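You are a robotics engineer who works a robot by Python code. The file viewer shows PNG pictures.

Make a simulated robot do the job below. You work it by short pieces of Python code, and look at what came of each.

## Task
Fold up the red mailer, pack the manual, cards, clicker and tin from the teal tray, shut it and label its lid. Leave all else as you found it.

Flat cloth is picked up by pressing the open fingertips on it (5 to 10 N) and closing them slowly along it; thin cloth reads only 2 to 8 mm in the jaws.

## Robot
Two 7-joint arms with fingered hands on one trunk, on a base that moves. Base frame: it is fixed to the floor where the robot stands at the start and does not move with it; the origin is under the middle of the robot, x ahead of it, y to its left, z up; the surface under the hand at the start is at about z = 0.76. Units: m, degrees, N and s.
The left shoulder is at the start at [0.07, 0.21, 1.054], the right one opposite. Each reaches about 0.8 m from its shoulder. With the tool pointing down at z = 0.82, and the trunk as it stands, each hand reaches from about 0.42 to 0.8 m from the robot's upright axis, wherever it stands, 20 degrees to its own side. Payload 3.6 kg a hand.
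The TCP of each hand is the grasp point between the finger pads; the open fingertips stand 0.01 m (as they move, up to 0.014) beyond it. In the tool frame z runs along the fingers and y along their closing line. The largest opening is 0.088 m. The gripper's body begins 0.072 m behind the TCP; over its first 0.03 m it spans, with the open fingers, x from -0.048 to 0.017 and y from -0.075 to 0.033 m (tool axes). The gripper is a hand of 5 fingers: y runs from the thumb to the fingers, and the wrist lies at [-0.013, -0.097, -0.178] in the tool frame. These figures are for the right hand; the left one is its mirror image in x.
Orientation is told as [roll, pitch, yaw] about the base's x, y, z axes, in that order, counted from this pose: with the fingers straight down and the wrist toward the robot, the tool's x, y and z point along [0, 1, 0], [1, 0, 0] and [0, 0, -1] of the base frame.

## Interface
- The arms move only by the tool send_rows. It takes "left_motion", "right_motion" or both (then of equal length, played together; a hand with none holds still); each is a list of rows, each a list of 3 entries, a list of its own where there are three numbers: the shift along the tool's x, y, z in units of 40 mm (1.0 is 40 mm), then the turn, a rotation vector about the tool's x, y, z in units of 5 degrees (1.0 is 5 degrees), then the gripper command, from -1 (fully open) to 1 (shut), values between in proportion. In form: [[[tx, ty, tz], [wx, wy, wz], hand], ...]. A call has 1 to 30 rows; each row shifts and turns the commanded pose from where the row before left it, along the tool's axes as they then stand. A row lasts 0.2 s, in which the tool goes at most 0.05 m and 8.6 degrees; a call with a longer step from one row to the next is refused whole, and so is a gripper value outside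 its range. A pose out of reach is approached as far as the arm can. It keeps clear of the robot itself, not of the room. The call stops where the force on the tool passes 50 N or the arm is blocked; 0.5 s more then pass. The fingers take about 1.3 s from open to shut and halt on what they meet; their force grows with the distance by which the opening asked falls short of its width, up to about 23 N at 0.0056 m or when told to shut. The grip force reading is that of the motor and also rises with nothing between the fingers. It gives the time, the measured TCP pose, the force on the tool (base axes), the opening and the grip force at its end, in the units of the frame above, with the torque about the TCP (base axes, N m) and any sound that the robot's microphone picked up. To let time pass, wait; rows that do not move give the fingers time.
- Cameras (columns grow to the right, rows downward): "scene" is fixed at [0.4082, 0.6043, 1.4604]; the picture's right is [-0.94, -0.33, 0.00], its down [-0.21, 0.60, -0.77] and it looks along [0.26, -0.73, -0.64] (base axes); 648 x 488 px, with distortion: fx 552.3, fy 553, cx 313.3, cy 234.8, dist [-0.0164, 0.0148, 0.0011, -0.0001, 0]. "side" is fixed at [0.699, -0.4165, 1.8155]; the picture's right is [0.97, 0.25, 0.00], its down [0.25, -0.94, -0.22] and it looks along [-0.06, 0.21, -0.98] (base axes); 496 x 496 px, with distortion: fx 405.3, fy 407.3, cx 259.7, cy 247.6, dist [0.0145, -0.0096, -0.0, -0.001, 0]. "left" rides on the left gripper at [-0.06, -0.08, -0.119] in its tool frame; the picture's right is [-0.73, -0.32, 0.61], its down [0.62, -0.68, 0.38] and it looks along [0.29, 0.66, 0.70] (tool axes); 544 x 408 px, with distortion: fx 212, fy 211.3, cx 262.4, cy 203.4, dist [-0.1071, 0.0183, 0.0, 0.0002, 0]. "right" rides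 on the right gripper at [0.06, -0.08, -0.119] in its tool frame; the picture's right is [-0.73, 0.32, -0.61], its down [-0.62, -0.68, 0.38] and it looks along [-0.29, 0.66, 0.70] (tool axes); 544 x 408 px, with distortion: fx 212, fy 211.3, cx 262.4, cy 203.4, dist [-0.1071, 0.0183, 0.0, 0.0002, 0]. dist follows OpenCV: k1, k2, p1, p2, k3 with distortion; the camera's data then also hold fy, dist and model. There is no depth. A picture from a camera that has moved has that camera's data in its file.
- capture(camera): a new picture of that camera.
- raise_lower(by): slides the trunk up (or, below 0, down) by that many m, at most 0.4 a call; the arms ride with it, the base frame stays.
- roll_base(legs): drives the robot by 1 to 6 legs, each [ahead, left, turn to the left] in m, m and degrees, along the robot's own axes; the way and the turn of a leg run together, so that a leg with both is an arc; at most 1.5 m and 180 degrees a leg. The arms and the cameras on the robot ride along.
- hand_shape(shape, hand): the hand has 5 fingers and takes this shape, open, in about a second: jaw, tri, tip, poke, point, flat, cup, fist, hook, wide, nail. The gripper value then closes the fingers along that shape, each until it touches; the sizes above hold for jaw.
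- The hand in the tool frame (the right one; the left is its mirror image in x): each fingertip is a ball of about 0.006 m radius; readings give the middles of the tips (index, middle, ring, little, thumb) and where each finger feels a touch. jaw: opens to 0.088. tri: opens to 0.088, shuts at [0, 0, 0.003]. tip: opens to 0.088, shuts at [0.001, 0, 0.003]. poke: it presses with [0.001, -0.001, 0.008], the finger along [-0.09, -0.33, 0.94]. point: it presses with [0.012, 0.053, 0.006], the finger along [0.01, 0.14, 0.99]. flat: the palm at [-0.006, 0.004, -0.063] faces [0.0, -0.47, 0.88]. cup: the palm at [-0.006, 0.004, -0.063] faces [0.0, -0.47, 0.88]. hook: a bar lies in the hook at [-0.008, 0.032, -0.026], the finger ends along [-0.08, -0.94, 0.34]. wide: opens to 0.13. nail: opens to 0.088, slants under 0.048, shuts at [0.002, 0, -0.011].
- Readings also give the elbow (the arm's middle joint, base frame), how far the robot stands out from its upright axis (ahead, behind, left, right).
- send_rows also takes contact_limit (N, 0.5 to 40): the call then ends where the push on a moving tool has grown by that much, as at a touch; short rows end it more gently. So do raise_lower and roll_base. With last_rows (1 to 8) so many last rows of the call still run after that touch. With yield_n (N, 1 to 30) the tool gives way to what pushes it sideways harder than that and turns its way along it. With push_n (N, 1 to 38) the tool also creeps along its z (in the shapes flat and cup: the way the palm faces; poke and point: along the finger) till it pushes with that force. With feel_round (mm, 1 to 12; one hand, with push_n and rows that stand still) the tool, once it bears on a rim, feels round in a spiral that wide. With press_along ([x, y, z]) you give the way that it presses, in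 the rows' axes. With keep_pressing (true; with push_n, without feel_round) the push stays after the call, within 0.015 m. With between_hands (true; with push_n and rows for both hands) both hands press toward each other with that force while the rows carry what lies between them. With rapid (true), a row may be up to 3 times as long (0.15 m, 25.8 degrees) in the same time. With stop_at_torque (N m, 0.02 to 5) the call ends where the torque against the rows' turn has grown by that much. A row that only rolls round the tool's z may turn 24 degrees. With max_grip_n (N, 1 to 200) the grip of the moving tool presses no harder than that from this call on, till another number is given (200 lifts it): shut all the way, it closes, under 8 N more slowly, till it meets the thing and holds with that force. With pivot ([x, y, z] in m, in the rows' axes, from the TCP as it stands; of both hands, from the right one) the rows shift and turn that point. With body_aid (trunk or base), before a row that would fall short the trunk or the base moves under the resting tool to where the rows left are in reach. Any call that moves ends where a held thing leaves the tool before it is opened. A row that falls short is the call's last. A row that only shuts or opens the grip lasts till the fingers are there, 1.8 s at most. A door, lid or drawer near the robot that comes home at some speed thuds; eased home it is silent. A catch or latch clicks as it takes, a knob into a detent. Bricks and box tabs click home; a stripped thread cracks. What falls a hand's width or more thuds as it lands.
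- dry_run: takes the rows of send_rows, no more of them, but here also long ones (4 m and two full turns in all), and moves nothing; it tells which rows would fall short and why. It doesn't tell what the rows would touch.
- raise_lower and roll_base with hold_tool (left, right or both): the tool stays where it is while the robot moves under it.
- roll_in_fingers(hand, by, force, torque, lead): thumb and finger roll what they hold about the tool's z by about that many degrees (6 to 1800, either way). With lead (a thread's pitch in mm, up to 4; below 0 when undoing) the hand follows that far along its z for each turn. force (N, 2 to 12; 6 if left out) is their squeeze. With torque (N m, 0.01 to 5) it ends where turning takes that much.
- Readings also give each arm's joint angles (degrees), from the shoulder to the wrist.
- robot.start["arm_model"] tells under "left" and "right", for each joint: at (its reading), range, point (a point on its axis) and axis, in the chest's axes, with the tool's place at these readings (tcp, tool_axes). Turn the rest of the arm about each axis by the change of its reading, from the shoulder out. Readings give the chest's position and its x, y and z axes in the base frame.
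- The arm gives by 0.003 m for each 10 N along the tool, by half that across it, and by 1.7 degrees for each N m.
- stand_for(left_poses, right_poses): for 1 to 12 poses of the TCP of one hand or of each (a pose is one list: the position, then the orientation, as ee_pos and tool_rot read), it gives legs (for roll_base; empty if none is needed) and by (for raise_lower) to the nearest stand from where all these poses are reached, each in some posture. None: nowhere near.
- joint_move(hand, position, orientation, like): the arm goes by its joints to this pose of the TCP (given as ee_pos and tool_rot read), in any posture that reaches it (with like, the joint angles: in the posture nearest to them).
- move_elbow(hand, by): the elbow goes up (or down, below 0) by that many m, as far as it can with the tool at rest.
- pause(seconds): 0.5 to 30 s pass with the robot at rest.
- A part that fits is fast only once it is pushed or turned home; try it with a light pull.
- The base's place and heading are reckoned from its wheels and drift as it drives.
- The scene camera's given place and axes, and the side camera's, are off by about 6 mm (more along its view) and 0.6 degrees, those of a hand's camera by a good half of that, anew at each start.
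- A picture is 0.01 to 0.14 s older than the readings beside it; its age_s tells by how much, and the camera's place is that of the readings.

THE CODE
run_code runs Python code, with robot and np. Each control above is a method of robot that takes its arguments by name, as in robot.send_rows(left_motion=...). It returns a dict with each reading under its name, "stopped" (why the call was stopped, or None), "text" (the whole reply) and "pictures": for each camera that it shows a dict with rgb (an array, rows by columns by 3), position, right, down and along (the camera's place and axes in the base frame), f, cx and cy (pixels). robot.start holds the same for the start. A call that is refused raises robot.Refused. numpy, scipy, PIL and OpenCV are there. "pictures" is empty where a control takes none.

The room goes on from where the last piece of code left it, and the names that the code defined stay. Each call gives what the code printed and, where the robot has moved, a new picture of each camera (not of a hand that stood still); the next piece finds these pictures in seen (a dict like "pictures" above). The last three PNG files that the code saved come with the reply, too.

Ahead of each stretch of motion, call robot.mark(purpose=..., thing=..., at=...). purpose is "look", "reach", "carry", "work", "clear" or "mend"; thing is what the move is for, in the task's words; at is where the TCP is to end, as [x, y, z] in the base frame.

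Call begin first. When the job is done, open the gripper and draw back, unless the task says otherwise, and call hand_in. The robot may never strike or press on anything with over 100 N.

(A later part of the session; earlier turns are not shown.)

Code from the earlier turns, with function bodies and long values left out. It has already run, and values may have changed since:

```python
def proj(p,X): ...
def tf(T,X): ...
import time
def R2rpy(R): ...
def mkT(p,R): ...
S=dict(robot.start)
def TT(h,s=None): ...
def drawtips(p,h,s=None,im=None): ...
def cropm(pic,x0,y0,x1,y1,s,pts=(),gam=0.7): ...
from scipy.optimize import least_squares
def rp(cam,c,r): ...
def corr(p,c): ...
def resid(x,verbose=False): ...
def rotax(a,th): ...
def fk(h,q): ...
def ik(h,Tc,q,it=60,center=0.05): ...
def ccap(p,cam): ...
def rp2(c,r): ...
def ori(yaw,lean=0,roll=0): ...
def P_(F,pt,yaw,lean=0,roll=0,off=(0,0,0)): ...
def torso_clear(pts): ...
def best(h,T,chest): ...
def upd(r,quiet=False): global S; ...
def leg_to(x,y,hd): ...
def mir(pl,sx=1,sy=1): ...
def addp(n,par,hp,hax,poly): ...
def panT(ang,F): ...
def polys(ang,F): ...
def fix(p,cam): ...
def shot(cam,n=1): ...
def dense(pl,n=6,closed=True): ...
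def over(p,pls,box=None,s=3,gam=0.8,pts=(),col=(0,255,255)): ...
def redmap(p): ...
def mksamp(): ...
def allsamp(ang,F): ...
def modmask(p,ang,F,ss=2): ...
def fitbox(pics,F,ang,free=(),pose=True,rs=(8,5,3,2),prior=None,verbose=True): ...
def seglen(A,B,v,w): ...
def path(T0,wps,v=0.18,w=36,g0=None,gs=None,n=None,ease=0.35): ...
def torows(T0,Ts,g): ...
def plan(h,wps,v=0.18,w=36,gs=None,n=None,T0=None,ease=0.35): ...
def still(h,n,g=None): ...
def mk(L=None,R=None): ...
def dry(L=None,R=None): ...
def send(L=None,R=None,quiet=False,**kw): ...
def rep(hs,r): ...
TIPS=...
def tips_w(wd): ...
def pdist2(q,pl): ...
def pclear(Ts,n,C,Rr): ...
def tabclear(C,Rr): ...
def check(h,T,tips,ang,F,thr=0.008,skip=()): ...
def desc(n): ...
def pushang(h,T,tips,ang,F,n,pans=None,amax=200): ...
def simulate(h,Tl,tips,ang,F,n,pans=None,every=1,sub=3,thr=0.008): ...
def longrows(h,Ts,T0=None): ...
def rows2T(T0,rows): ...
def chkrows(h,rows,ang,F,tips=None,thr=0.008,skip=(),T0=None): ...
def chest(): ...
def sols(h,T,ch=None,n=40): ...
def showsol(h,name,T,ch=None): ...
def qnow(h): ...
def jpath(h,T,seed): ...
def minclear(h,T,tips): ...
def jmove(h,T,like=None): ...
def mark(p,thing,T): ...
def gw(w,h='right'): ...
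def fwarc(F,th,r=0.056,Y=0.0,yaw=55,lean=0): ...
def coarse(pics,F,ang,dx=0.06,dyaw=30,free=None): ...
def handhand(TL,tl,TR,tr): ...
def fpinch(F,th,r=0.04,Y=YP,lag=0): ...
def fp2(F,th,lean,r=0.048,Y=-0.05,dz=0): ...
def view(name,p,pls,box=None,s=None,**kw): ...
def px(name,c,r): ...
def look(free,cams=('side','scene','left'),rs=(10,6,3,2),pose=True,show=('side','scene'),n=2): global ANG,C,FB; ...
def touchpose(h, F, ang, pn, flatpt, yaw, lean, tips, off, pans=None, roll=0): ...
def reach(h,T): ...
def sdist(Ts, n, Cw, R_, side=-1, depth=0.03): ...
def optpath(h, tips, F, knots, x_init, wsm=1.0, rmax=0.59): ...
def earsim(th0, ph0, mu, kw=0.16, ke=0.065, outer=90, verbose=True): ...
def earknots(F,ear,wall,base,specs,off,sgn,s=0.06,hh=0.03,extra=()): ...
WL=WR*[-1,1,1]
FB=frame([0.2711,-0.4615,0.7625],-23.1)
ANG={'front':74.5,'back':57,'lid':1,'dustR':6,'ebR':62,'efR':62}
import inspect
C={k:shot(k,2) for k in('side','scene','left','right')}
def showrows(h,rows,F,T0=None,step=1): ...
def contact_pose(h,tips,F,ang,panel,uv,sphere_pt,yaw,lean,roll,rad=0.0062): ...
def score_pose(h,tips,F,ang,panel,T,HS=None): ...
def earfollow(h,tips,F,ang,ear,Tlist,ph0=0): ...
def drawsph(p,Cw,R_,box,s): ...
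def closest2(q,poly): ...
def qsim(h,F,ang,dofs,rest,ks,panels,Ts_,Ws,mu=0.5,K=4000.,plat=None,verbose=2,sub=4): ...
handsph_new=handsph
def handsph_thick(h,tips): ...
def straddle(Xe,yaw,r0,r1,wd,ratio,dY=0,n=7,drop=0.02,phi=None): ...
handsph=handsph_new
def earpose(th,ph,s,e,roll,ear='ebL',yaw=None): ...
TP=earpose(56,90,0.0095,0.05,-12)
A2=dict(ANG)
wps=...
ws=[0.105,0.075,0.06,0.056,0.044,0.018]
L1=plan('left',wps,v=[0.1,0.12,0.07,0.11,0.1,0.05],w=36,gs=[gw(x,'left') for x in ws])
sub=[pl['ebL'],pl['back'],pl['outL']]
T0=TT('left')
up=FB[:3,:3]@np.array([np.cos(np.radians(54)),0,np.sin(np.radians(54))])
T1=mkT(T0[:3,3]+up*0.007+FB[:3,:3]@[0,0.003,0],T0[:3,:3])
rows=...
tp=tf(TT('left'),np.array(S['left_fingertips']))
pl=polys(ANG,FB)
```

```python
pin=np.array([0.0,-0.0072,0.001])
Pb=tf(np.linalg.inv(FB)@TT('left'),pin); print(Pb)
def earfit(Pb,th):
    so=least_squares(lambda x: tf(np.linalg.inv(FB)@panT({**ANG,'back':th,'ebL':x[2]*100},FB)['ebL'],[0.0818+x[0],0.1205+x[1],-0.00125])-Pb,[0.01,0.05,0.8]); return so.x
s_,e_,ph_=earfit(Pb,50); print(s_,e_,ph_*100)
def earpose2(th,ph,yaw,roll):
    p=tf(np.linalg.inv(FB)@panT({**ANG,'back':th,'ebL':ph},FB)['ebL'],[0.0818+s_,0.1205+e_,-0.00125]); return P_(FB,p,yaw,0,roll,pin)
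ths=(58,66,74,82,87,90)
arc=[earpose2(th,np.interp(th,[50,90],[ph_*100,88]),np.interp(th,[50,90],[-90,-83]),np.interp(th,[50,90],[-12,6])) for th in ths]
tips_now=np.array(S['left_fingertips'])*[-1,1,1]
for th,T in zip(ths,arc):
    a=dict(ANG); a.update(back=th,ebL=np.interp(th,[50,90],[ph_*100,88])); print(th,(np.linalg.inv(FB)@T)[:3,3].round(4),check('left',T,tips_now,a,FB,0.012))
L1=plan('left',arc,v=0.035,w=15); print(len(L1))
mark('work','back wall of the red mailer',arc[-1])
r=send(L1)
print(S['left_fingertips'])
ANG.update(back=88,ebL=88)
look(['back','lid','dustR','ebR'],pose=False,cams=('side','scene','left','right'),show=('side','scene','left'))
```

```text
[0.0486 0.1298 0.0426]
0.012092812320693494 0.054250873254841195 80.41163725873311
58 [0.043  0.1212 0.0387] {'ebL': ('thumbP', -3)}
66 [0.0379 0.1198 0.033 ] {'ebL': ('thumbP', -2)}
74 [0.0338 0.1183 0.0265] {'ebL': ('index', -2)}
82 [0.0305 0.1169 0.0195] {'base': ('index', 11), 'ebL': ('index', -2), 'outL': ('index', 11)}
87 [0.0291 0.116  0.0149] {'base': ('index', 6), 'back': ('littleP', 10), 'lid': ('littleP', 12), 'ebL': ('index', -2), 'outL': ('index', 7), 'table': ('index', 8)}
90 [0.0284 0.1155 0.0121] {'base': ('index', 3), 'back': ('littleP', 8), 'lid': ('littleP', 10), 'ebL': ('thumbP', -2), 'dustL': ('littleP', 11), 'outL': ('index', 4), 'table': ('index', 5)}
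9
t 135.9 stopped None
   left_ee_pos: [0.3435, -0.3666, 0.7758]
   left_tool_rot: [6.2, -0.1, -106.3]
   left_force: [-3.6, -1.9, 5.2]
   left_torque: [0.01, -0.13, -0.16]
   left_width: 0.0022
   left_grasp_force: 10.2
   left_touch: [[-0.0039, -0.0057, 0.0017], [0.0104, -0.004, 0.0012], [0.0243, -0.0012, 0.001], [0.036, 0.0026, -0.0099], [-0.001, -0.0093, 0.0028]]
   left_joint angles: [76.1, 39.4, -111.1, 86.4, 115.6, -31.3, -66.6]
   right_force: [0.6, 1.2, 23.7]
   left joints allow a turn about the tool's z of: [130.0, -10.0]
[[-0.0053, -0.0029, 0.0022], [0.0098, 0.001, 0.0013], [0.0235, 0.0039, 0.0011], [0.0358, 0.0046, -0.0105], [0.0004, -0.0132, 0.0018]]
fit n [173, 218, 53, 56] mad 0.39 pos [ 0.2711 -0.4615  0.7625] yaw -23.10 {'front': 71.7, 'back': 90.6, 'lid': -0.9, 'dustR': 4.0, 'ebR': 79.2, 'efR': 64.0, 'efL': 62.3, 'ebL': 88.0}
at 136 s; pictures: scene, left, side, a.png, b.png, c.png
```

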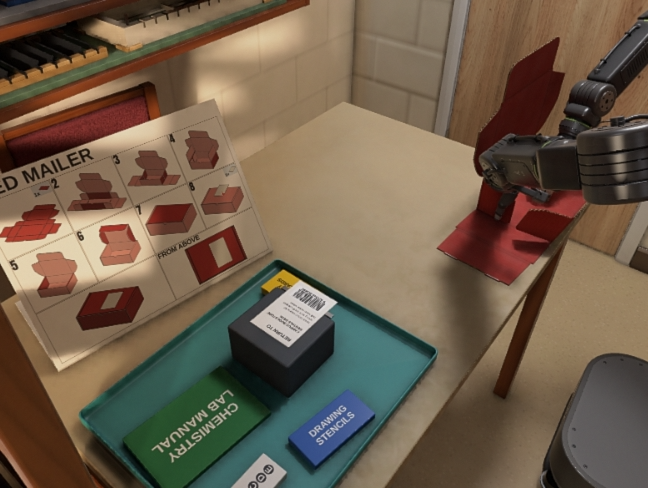

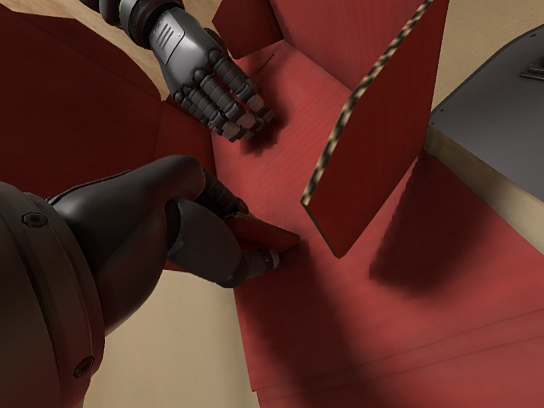

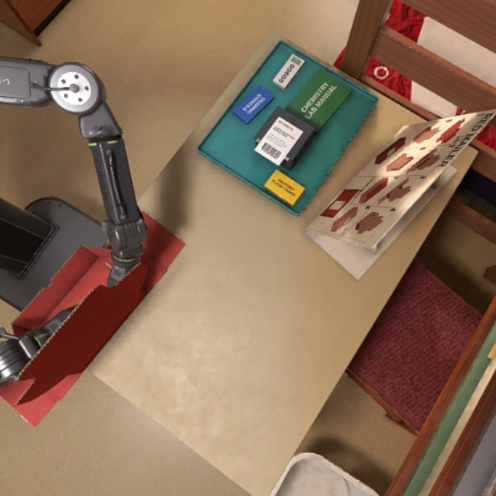

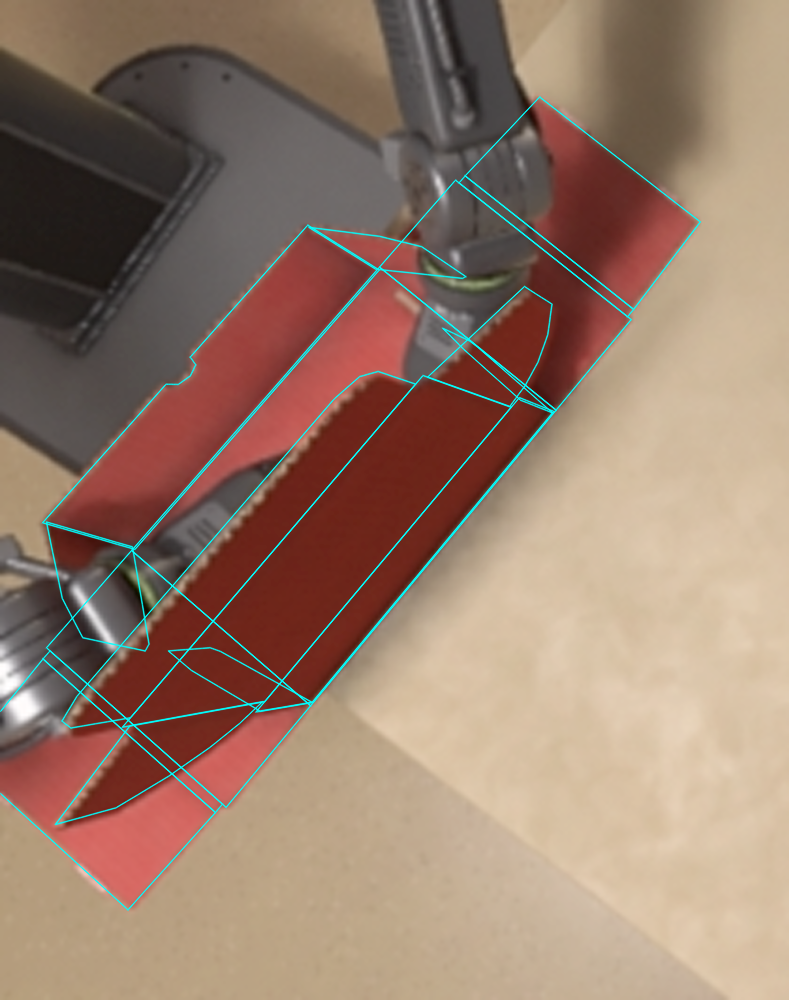

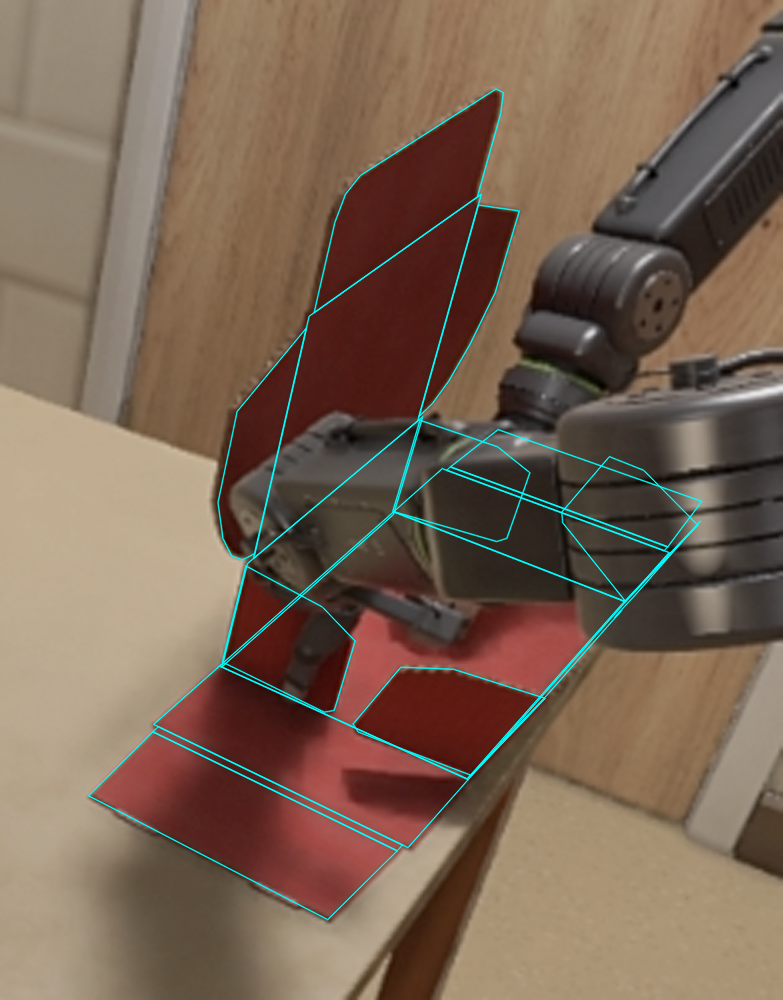

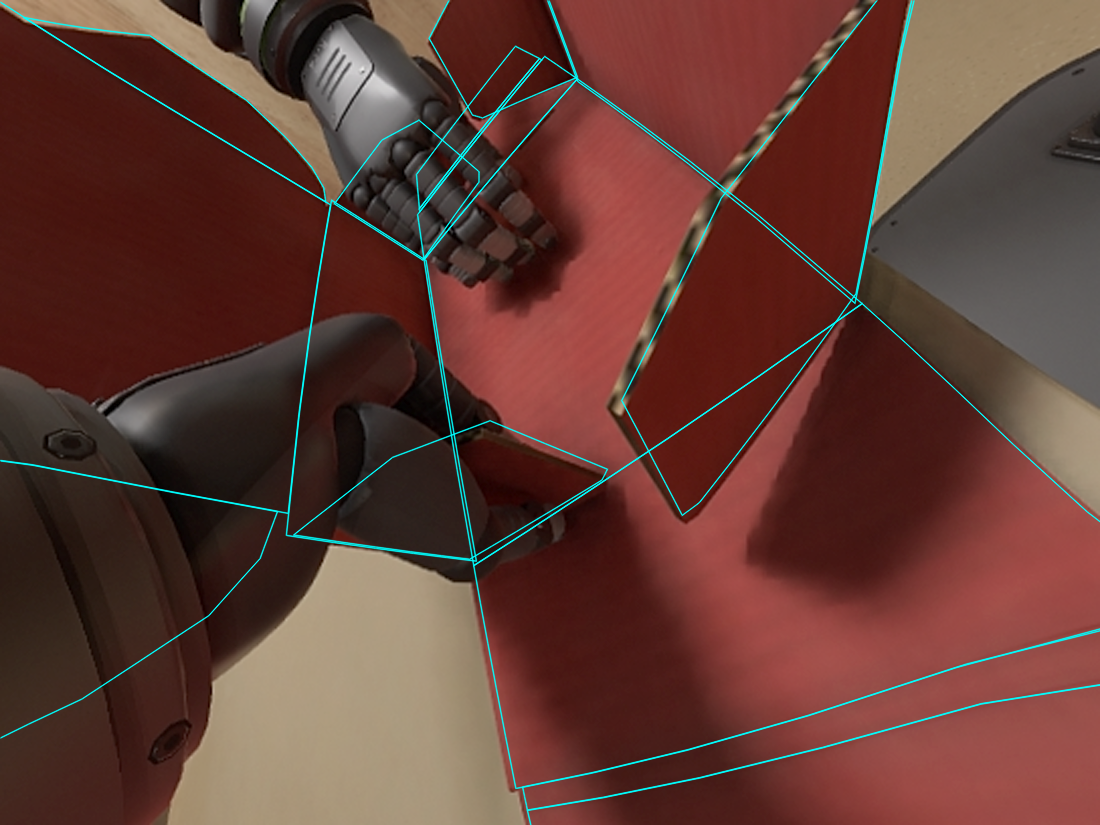

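```python
ANG.update(ebR=64,lid=0,dustR=4)
T0=TT('left'); print((np.linalg.inv(FB)@T0)[:3,3].round(4))
w1=mkT(T0[:3,3]+[0,0,-0.0028],T0[:3,:3]); w2=P_(FB,[0.031,0.106,0.0108],-86,0,5)
Ts,_=path(w1,[w2],n=5,v=0.02)
rows=torows(T0,[w1]+Ts,[1.0]+[gw(x,'left') for x in (0.02,0.036,0.052,0.068,0.08)])
mark('work','back wall of the red mailer',w2)
r=send(rows,max_grip_n=200)
print(S['left_fingertips'], (np.linalg.inv(FB)@TT('left'))[:3,3].round(4))
ANG.update(back=82,ebL=90)
C={k:shot(k,2) for k in('side','scene','left','right')}
look(['back'],pose=False,cams=('side','scene'),show=('side','scene','left'))
```

```text
[0.0294 0.1157 0.0133]
t 137.6 stopped None
   left_ee_pos: [0.3408, -0.3742, 0.7711]
   left_tool_rot: [4.7, -0.2, -108.5]
   left_force: [0.6, 1.5, 2.2]
   left_torque: [-0.07, 0.02, 0.0]
   left_width: 0.0806
   left_grasp_force: 0.1
   left_touch: [-, [0.0057, 0.0367, 0.0103], -, -, -]
   left_joint angles: [74.6, 37.3, -109.1, 83.4, 117.6, -34.7, -69.7]
   right_force: [-0.3, 0.4, 23.5]
   left joints allow a turn about the tool's z of: [120.0, -20.0]
[[-0.0052, 0.0457, 0.0019], [0.0087, 0.0366, 0.0028], [0.0231, 0.0372, 0.0008], [0.0365, 0.0384, -0.0121], [-0.0011, -0.053, 0.0004]] [0.0299 0.1076 0.0086]
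fit n [118, 218] mad 0.42 pos [ 0.2711 -0.4615  0.7625] yaw -23.10 {'front': 71.7, 'back': 73.4, 'lid': 0.0, 'dustR': 4.0, 'ebR': 64.0, 'efR': 64.0, 'efL': 62.3, 'ebL': 90.0}
at 138 s; pictures: scene, left, side, a.png, b.png, c.png
```

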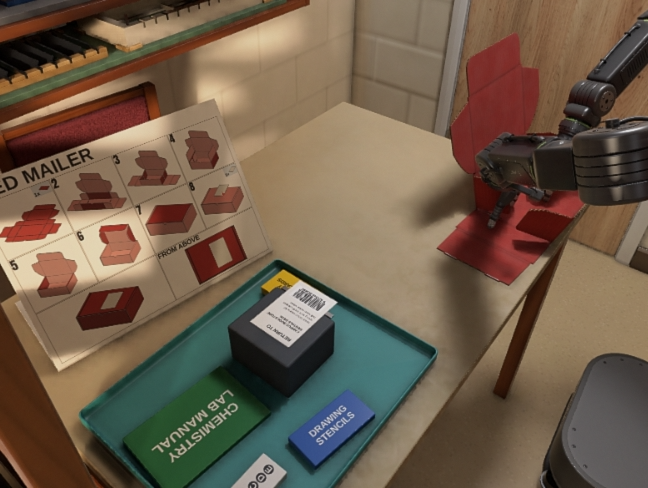

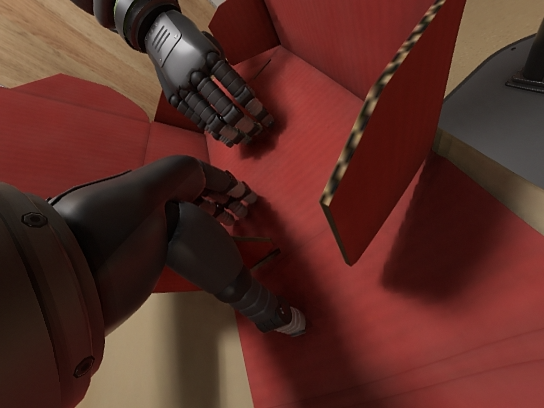

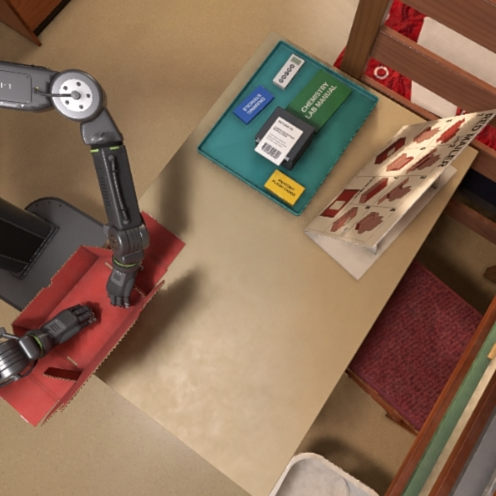

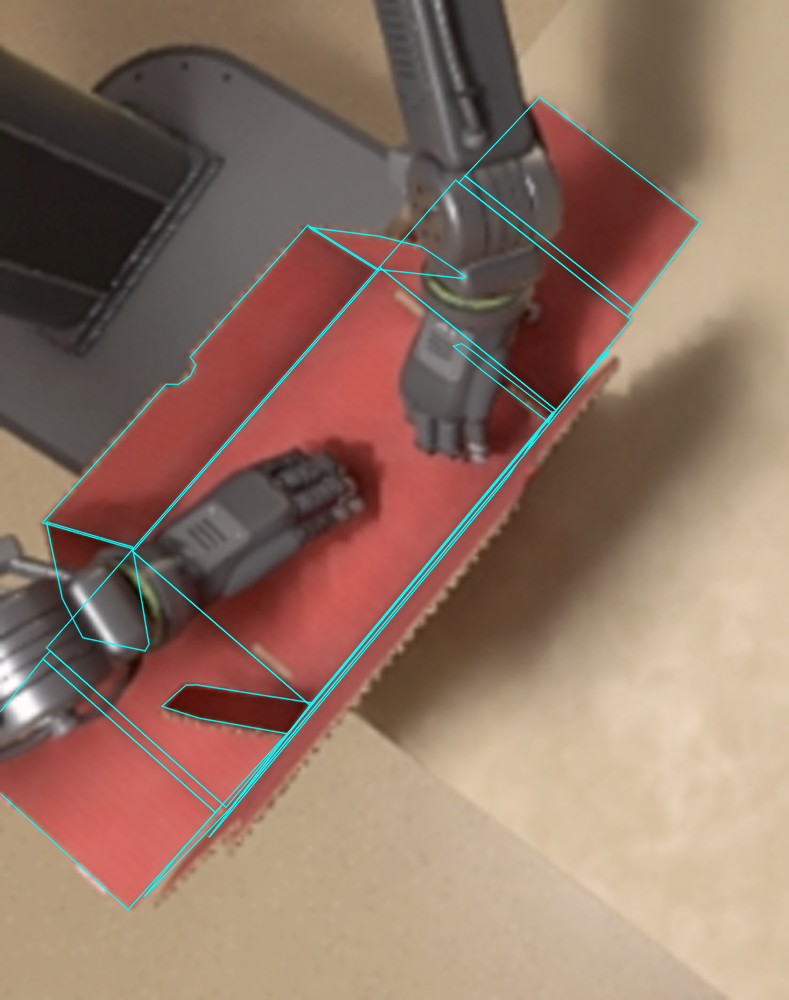

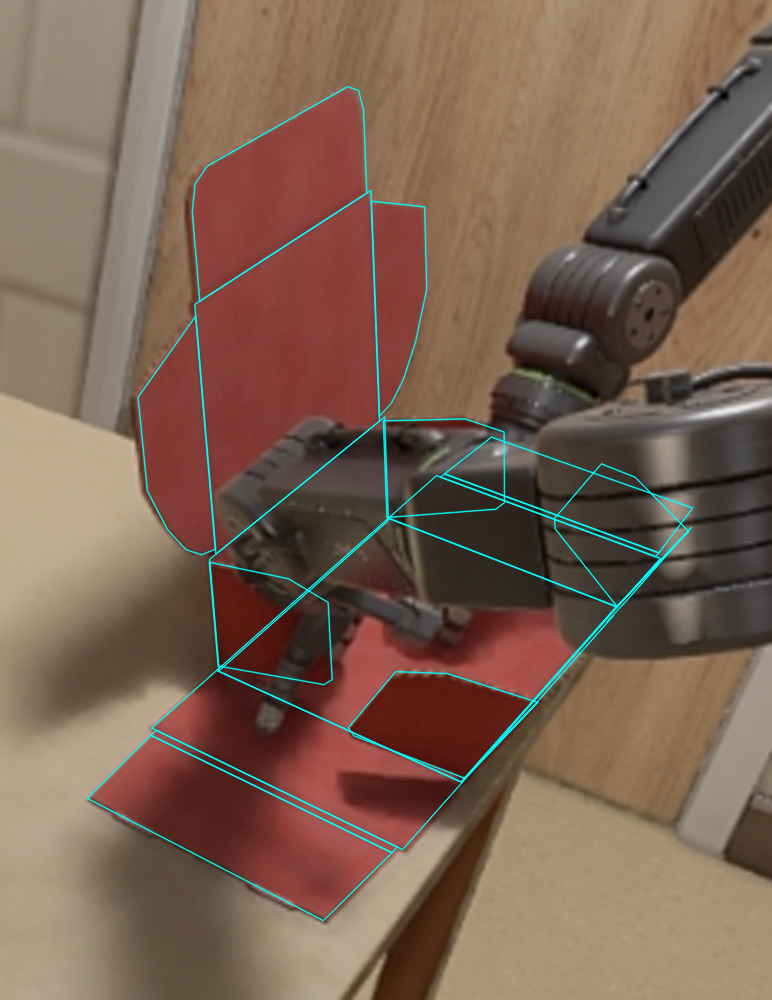

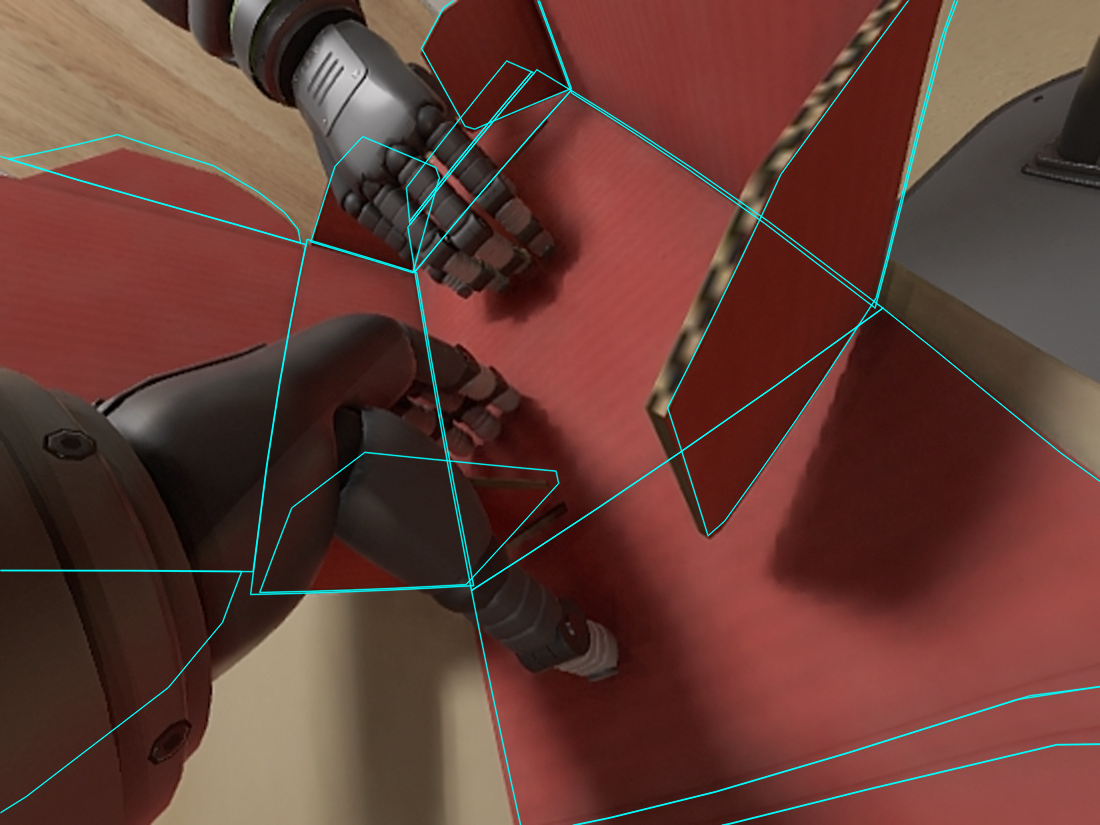

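```python
t0=time.time()
for th0 in (72,78):
    for mu in (0.3,0.6,0.9):
        earsim(th0,63,mu,kw=0.3,ke=0.1)
print(time.time()-t0)
```

```text
th0 72 ph0 63 mu 0.3 max ear 94 max N 6.1 [(30, 72, 90, 1), (60, 72, 91, 2), (90, 74, 92, 3), (120, 75, 93, 6), (150, 80, 91, 3), (180, 81, 89, 2)]
th0 72 ph0 63 mu 0.6 max ear 94 max N 57.6 [(30, 72, 90, 1), (60, 72, 91, 3), (90, 72, 92, 10), (120, 72, 93, 27), (150, 73, 94, 48), (180, 74, 92, 57)]
th0 72 ph0 63 mu 0.9 max ear 95 max N 67.1 [(30, 72, 90, 1), (60, 72, 91, 4), (90, 72, 92, 10), (120, 72, 93, 30), (150, 73, 94, 55), (180, 73, 92, 66)]
th0 78 ph0 63 mu 0.3 max ear 90 max N 1.6 [(30, 78, 89, 0), (60, 78, 89, 1), (90, 79, 89, 1), (120, 80, 89, 1), (150, 81, 89, 0), (180, 81, 89, 1)]
th0 78 ph0 63 mu 0.6 max ear 90 max N 14.3 [(30, 78, 89, 0), (60, 78, 89, 2), (90, 78, 89, 4), (120, 78, 89, 8), (150, 78, 89, 11), (180, 79, 89, 14)]
th0 78 ph0 63 mu 0.9 max ear 89 max N 18.5 [(30, 78, 89, 0), (60, 78, 89, 3), (90, 78, 89, 6), (120, 78, 89, 10), (150, 78, 89, 14), (180, 78, 89, 18)]
18.161495447158813
at 138 s; pictures: none, as the robot has not moved
```

```python
T0=TT('left')
w2=P_(FB,[0.0135,0.108,0.0035],-88,0,3)
g=gw(0.106,'left')
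Ts,_=path(T0,[w2],n=5,v=0.02)
rows=still('left',1,g)+torows(T0,Ts,g)
mark('work','red mailer floor',w2)
r=send(rows,contact_limit=8)
print(S['left_fingertips'], (np.linalg.inv(FB)@TT('left'))[:3,3].round(4))
ANG.update(back=80)
look(['back'],pose=False,cams=('side','scene'),show=('scene','left'))
```

```text
t 140.2 stopped None
   left_ee_pos: [0.3256, -0.37, 0.7668]
   left_tool_rot: [3.1, -0.1, -111.4]
   left_force: [1.2, -0.1, 0.7]
   left_torque: [-0.05, 0.01, 0.0]
   left_width: 0.1061
   left_grasp_force: 0.1
   left_touch: [-, [0.0059, 0.0624, 0.003], -, -, -]
   left_joint angles: [73.5, 37.9, -108.8, 84.4, 117.8, -36.8, -71.5]
   right_force: [-1.6, 1.3, 22.6]
   left joints allow a turn about the tool's z of: [120.0, -20.0]
[[-0.0047, 0.0591, -0.0031], [0.0091, 0.06, -0.0021], [0.0238, 0.0583, -0.0045], [0.0363, 0.0565, -0.0218], [0.0003, -0.0592, -0.0046]] [0.0142 0.1055 0.0043]
fit n [189, 220] mad 0.45 pos [ 0.2711 -0.4615  0.7625] yaw -23.10 {'front': 71.7, 'back': 61.9, 'lid': 0.0, 'dustR': 4.0, 'ebR': 64.0, 'efR': 64.0, 'efL': 62.3, 'ebL': 90.0}
at 140 s; pictures: scene, left, side, a.png, b.png
```

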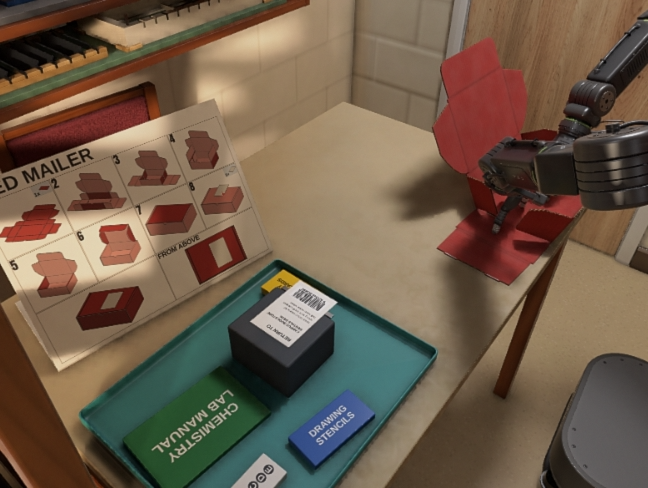

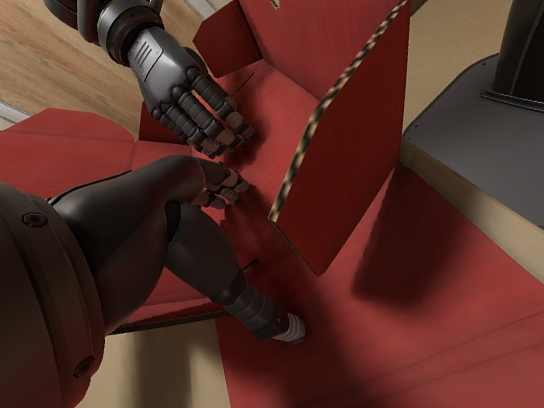

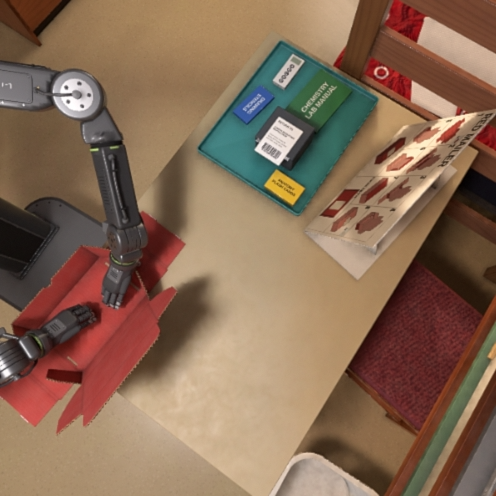

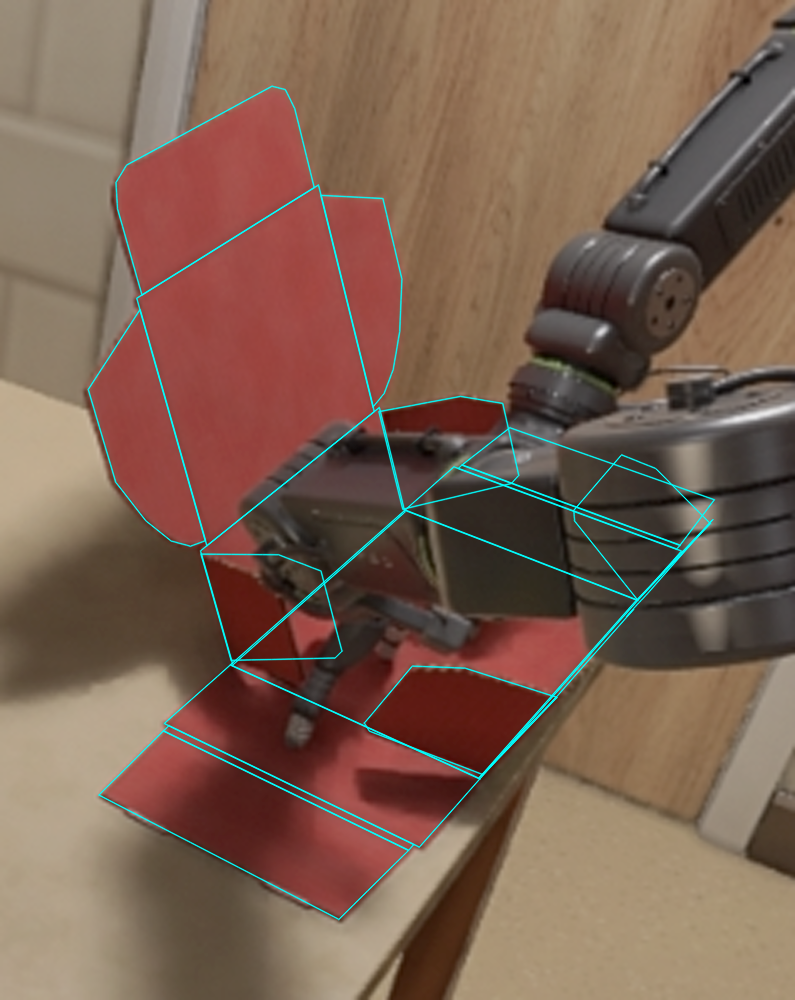

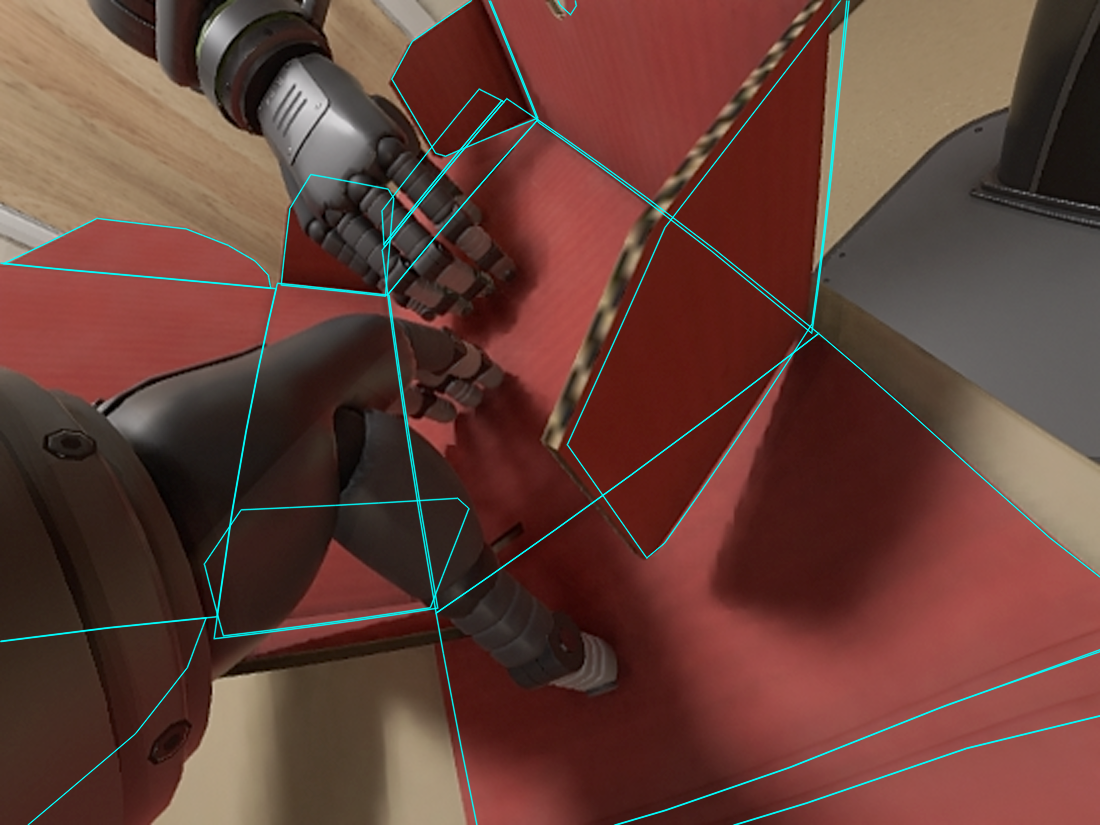

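```python
src=inspect.getsource(handsph_new).replace("np.array([0,-d[2],d[1]])/L*-0.001","np.array([0,-d[2],d[1]])/L*np.interp(-tips[4][1],[0.007,0.05,0.07],[0.009,0.0,-0.005])")
exec(src); handsph_new=handsph
ANG.update(back=62,ebL=60,front=73.5)
def thumbpose(X,Y,yaw,lean,roll,dz=0):
    # thumb's middle joint over (X,Y), lowest fingertip dz above the floor
    T=P_(FB,[X,Y,0.08],yaw,lean,roll,[0.0,-0.052,-0.03]); tp=tf(np.linalg.inv(FB)@T,TIPS['wide']*[-1,1,1])
    return mkT(T[:3,3]+[0,0,0.006+dz-tp[:4,2].min()],T[:3,:3])
def wallangle(T,ph=68,tips=None):
    C_,R_,N_=handsph('left',TIPS['wide'] if tips is None else tips); Cw=tf(T,C_)
    for th in np.arange(95,55,-0.5):
        a=dict(ANG); a.update(back=th,ebL=ph); Ts=panT(a,FB); d=pclear(Ts,'ebL',Cw,R_)
        if th==95: d95=d.min()
        if d.min()<0: return th,str(N_[d.argmin()]),(tf(np.linalg.inv(Ts['ebL']),Cw[d.argmin()])-[0.0818,0.1205,0]).round(3)
    return None
for yaw in (-105,-115,-125):
  for roll in (0,8):
    for lean in (-28,-31,-34):
        T=thumbpose(0.05,0.139,yaw,lean,roll); wa=wallangle(T); a=dict(ANG); a.update(back=83,ebL=68)
        Tb=np.linalg.inv(FB)@T
        print(yaw,roll,lean,wa,'tips',tf(Tb,WL).round(3),'th',tf(Tb,[0,-0.07,-0.012]).round(3),'reach %.3f'%reach('left',T),check('left',T,TIPS['wide'],a,FB,0.015,skip=('base','ebL')))
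for yaw in (-105,-115,-125):
    Ts_=[thumbpose(0.045,0.145,yaw+10,-31,0,0.015),thumbpose(0.083,0.142,yaw,-31,0,0.012),thumbpose(0.05,0.139,yaw,-31,0)]
    dry(longrows('left',Ts_))
```

```text
-105 0 -28 (np.float64(85.0), 'thumb', array([ 0.079,  0.044, -0.005])) tips [0.033 0.041 0.006] th [0.056 0.163 0.073] reach 0.503 {'back': ('littleP', 13), 'lid': ('wrist', 6), 'tuck': ('wrist', 7), 'dustL': ('wrist', 6), 'table': ('middle', 2)}
-105 0 -31 (np.float64(79.0), 'thumb', array([ 0.08 ,  0.052, -0.002])) tips [0.034 0.045 0.006] th [0.056 0.163 0.079] reach 0.500 {'back': ('littleP', 13), 'lid': ('wrist', 9), 'tuck': ('wrist', 9), 'dustL': ('wrist', 10), 'table': ('middle', 2)}
-105 0 -34 (np.float64(68.0), 'thumb', array([ 0.073,  0.067, -0.   ])) tips [0.035 0.049 0.006] th [0.056 0.163 0.086] reach 0.499 {'back': ('littleP', 13), 'lid': ('wrist', 11), 'tuck': ('wrist', 11), 'dustL': ('wrist', 15), 'table': ('middle', 2)}
-105 8 -28 (np.float64(87.0), 'thumb', array([ 0.081,  0.041, -0.001])) tips [0.035 0.04  0.006] th [0.059 0.162 0.072] reach 0.484 {'table': ('index', 2)}
-105 8 -31 (np.float64(80.5), 'thumb', array([ 0.08 ,  0.05 , -0.002])) tips [0.036 0.044 0.006] th [0.059 0.162 0.079] reach 0.482 {'table': ('index', 2)}
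-105 8 -34 (np.float64(71.0), 'thumb', array([ 0.076,  0.063, -0.002])) tips [0.037 0.048 0.006] th [0.059 0.162 0.085] reach 0.480 {'table': ('index', 2)}
-115 0 -28 (np.float64(85.0), 'thumb', array([ 0.079,  0.043, -0.005])) tips [0.016 0.045 0.006] th [0.06  0.161 0.073] reach 0.497 {'lid': ('wrist', 12), 'tuck': ('wrist', 13), 'dustL': ('wrist', 12), 'table': ('middle', 2)}
-115 0 -31 (np.float64(79.0), 'thumb', array([ 0.08 ,  0.052, -0.002])) tips [0.018 0.049 0.006] th [0.06  0.161 0.079] reach 0.494 {'table': ('middle', 2)}
-115 0 -34 (np.float64(68.5), 'thumb', array([ 0.074,  0.065, -0.001])) tips [0.02  0.053 0.006] th [0.061 0.162 0.086] reach 0.491 {'table': ('middle', 2)}
-115 8 -28 (np.float64(86.5), 'thumb', array([ 0.08 ,  0.042, -0.001])) tips [0.018 0.044 0.006] th [0.063 0.16  0.072] reach 0.479 {'table': ('index', 2)}
-115 8 -31 (np.float64(80.0), 'thumb', array([ 0.08 ,  0.05 , -0.002])) tips [0.02  0.047 0.006] th [0.063 0.16  0.079] reach 0.476 {'table': ('index', 2)}
-115 8 -34 (np.float64(71.0), 'thumb', array([ 0.076,  0.062, -0.002])) tips [0.022 0.051 0.006] th [0.063 0.16  0.085] reach 0.473 {'table': ('index', 2)}
-125 0 -28 (np.float64(85.0), 'thumb', array([ 0.079,  0.043, -0.005])) tips [0.    0.053 0.006] th [0.064 0.159 0.073] reach 0.492 {'table': ('middle', 2)}
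-125 0 -31 (np.float64(79.0), 'thumb', array([ 0.08 ,  0.052, -0.002])) tips [0.003 0.056 0.006] th [0.064 0.159 0.079] reach 0.488 {'table': ('middle', 2)}
-125 0 -34 (np.float64(68.5), 'thumb', array([ 0.075,  0.064, -0.   ])) tips [0.005 0.06  0.006] th [0.064 0.159 0.086] reach 0.483 {'table': ('middle', 2)}
-125 8 -28 (np.float64(86.5), 'thumb', array([ 0.08 ,  0.043, -0.002])) tips [0.002 0.051 0.006] th [0.066 0.157 0.072] reach 0.475 {'table': ('index', 2)}
-125 8 -31 (np.float64(80.0), 'thumb', array([ 0.08 ,  0.05 , -0.002])) tips [0.004 0.054 0.006] th [0.066 0.158 0.079] reach 0.471 {'table': ('index', 2)}
-125 8 -34 (np.float64(71.5), 'thumb', array([ 0.077,  0.06 , -0.002])) tips [0.007 0.057 0.006] th [0.066 0.158 0.085] reach 0.466 {'table': ('index', 2)}
DRY 3 0 every row is in reach
left fingertips at the last pose, as now bent (base frame): [[0.319, -0.412, 0.766], [0.33, -0.421, 0.765], [0.34, -0.431, 0.768], [0.346, -0.444, 0.784], [0.385, -0.337, 0.828]]
DRY 3 0 every row is in reach
left fingertips at the last pose, as now bent (base frame): [[0.309, -0.402, 0.766], [0.319, -0.412, 0.765], [0.327, -0.424, 0.768], [0.331, -0.437, 0.784], [0.387, -0.339, 0.828]]
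DRY 3 0 every row is in reach
left fingertips at the last pose, as now bent (base frame): [[0.301, -0.39, 0.766], [0.309, -0.402, 0.765], [0.315, -0.415, 0.768], [0.317, -0.429, 0.784], [0.389, -0.342, 0.828]]
at 140 s; pictures: scene, side
```

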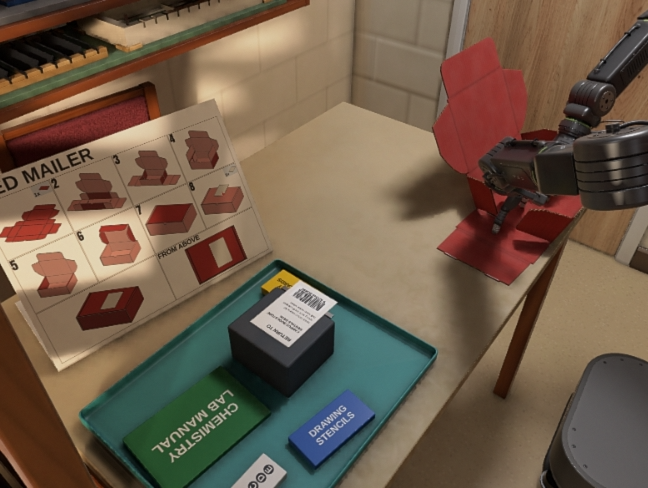

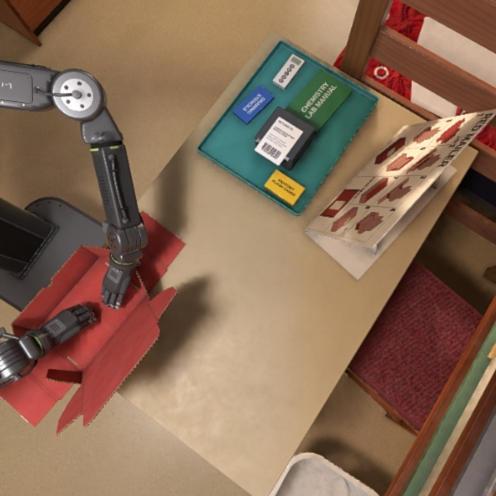

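```python
A2=dict(ANG); A2.update(back=62,ebL=60)
def sweep(Xe,lean,yaw=-115,Y=0.141,roll=4):
    return [thumbpose(0.083,Y,yaw,lean,roll-4,0.016),thumbpose(0.083,Y,yaw,lean,roll-4,0.010),thumbpose(0.075,Y,yaw,lean,roll-3,0.006),thumbpose(0.066,Y,yaw,lean,roll-2,0.004),thumbpose((0.066+Xe)/2,Y,yaw,lean,roll-1,0.002),thumbpose(Xe,Y,yaw,lean,roll,0.0015),thumbpose(Xe,Y,yaw,lean+1.8,roll,-0.001)]
for lean,Xe in ((-31,0.052),(-30,0.052),(-31,0.046)):
    for mu in (0.2,0.5,0.9):
        Ts_=sweep(Xe,lean); print(lean,Xe,mu,end=' ')
        o=qsim('left',FB,A2,['back','ebL'],[60,60],[0.16,0.1],['ebL','back','lid','dustL'],Ts_,[0.13]*len(Ts_),sub=4,mu=mu,verbose=1)
for T in sweep(0.052,-31)[:2]: print(check('left',T,TIPS['wide'],A2,FB,0.015))
```

```text
-31 0.052 0.2 [(60, 60), (60, 60), (62, 59), (70, 58), (75, 57), (78, 59), (84, 66)] end [84. 66.] [0.3 0.5 2.5] [('ebL', 'thumb')] maxN 2.5
-31 0.052 0.5 [(60, 60), (60, 60), (62, 59), (70, 58), (75, 57), (78, 59), (85, 60)] end [85. 60.] [0.4 0.6 4. ] [('ebL', 'thumb')] maxN 4.1
-31 0.052 0.9 [(60, 60), (60, 60), (62, 59), (69, 58), (75, 58), (78, 59), (84, 57)] end [84. 57.] [ 1.2  1.7 11.1] [('ebL', 'thumb')] maxN 11.3
-30 0.052 0.2 [(60, 60), (60, 60), (65, 61), (72, 61), (77, 61), (80, 63), (85, 70)] end [85. 70.] [0.3 0.8 1.7] [('ebL', 'thumb')] maxN 1.9
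-30 0.052 0.5 [(60, 60), (60, 60), (65, 58), (72, 57), (78, 57), (81, 60), (87, 62)] end [87. 62.] [0.6 1.4 4.3] [('ebL', 'thumb')] maxN 4.5
-30 0.052 0.9 [(60, 60), (60, 60), (65, 58), (71, 57), (77, 57), (81, 58), (87, 58)] end [87. 58.] [1.3 2.7 8.6] [('ebL', 'thumb')] maxN 9.1
-31 0.046 0.2 [(60, 60), (60, 60), (62, 59), (70, 58), (76, 58), (78, 62), (85, 68)] end [85. 68.] [0.2 0.6 1.6] [('ebL', 'thumb')] maxN 1.7
-31 0.046 0.5 [(60, 60), (60, 60), (62, 59), (70, 58), (76, 58), (79, 61), (86, 62)] end [86. 62.] [0.5 1.  4.1] [('ebL', 'thumb')] maxN 4.3
-31 0.046 0.9 [(60, 60), (60, 60), (62, 59), (69, 58), (76, 58), (79, 62), (85, 60)] end [85. 60.] [1.  1.7 8.1] [('ebL', 'thumb')] maxN 8.4
{'ebL': ('thumb', 12)}
{'base': ('middle', 10), 'ebL': ('thumb', 7), 'table': ('middle', 12)}
at 140 s; pictures: none, as the robot has not moved
```

```python
sw=sweep(0.051,-31.5)[:-1]
wps=[P_(FB,[0.021,0.05,0.014],-88,-15,2,WL),P_(FB,[0.026,0.051,0.022],-93,-31,0,WL),thumbpose(0.06,0.142,-107,-33,0,0.019),thumbpose(0.083,0.141,-115,-31.5,0,0.014)]+sw[1:]
g=[gw(0.12,'left')]+[-1]*(len(wps)-1)
L1=plan('left',wps,v=[0.12,0.12,0.1,0.08,0.03,0.03,0.03,0.03,0.03],w=34,gs=g)
showrows('left',L1,FB); chkrows('left',L1,A2,FB,thr=0.006)
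print([handhand(T,TIPS['wide'],TT('right'),tips_w(0.06))[0] for T in rows2T(TT('left'),L1)])
d=dry(L1)
```

```text
0 tcp [0.013 0.108 0.006] mid [0.024 0.049 0.008] th [0.011 0.168 0.013] [  3.   2. -88.] 0.108 reach 0.482
1 tcp [0.011 0.116 0.012] mid [0.021 0.053 0.01 ] th [0.009 0.177 0.027] [  3.   7. -88.] 0.113 reach 0.474
2 tcp [0.01 0.12 0.02] mid [0.021 0.055 0.012] th [0.008 0.182 0.045] [  2.  14. -88.] 0.119 reach 0.468
3 tcp [0.012 0.12  0.032] mid [0.021 0.053 0.016] th [0.012 0.18  0.065] [  2.  20. -90.] 0.123 reach 0.467
4 tcp [0.017 0.118 0.044] mid [0.024 0.051 0.022] th [0.019 0.175 0.087] [  1.  27. -92.] 0.127 reach 0.470
5 tcp [0.024 0.117 0.051] mid [0.027 0.051 0.023] th [0.03  0.17  0.097] [  0.  31. -95.] 0.13 reach 0.478
6 tcp [0.039 0.116 0.054] mid [0.034 0.051 0.025] th [0.051 0.168 0.101] [   0.   32. -102.] 0.13 reach 0.490
7 tcp [0.056 0.116 0.054] mid [0.044 0.051 0.025] th [0.074 0.165 0.102] [  -0.   33. -108.] 0.13 reach 0.504
8 tcp [0.071 0.115 0.048] mid [0.051 0.052 0.02 ] th [0.094 0.163 0.095] [  -0.   32. -115.] 0.13 reach 0.519
9 tcp [0.07  0.115 0.043] mid [0.051 0.052 0.015] th [0.094 0.163 0.09 ] [   0.   32. -115.] 0.13 reach 0.520
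10 tcp [0.064 0.115 0.04 ] mid [0.044 0.052 0.012] th [0.088 0.163 0.087] [   1.   32. -115.] 0.13 reach 0.513
11 tcp [0.059 0.115 0.038] mid [0.039 0.051 0.011] th [0.082 0.163 0.085] [   2.   32. -115.] 0.13 reach 0.506
12 tcp [0.053 0.115 0.037] mid [0.033 0.051 0.009] th [0.076 0.163 0.084] [   2.   32. -115.] 0.13 reach 0.500
13 tcp [0.047 0.114 0.035] mid [0.027 0.051 0.008] th [0.07  0.162 0.082] [   3.   32. -115.] 0.13 reach 0.493
14 tcp [0.042 0.114 0.035] mid [0.022 0.051 0.008] th [0.065 0.162 0.082] [   4.   32. -115.] 0.13 reach 0.486
15 tcp [0.041 0.114 0.035] mid [0.02  0.051 0.007] th [0.063 0.162 0.082] [   4.   32. -115.] 0.13 reach 0.484
  chk left 0 {'base': ('middle', 2), 'table': ('middle', 4)}
  chk left 1 {'base': ('middle', 4), 'table': ('middle', 6)}
  chk left 2 {'base': ('middle', 6)}
  chk left 10 {'ebL': ('thumb', 1)}
  chk left 11 {'base': ('middle', 5), 'ebL': ('thumb', -1)}
  chk left 12 {'base': ('middle', 3), 'ebL': ('thumb', -3), 'table': ('middle', 5)}
  chk left 13 {'base': ('middle', 2), 'ebL': ('thumb', -5), 'table': ('middle', 4)}
  chk left 14 {'base': ('middle', 1), 'ebL': ('thumb', -6), 'table': ('middle', 3)}
  chk left 15 {'base': ('middle', 1), 'ebL': ('thumb', -6), 'table': ('middle', 3)}
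[26, 30, 33, 31, 29, 28, 31, 35, 38, 38, 33, 30, 27, 25, 23, 22]
DRY 16 0 every row is in reach
left fingertips at the last pose, as now bent (base frame): [[0.312, -0.402, 0.767], [0.322, -0.412, 0.767], [0.33, -0.424, 0.77], [0.332, -0.437, 0.787], [0.39, -0.339, 0.83]]
at 140 s; pictures: scene, side
```

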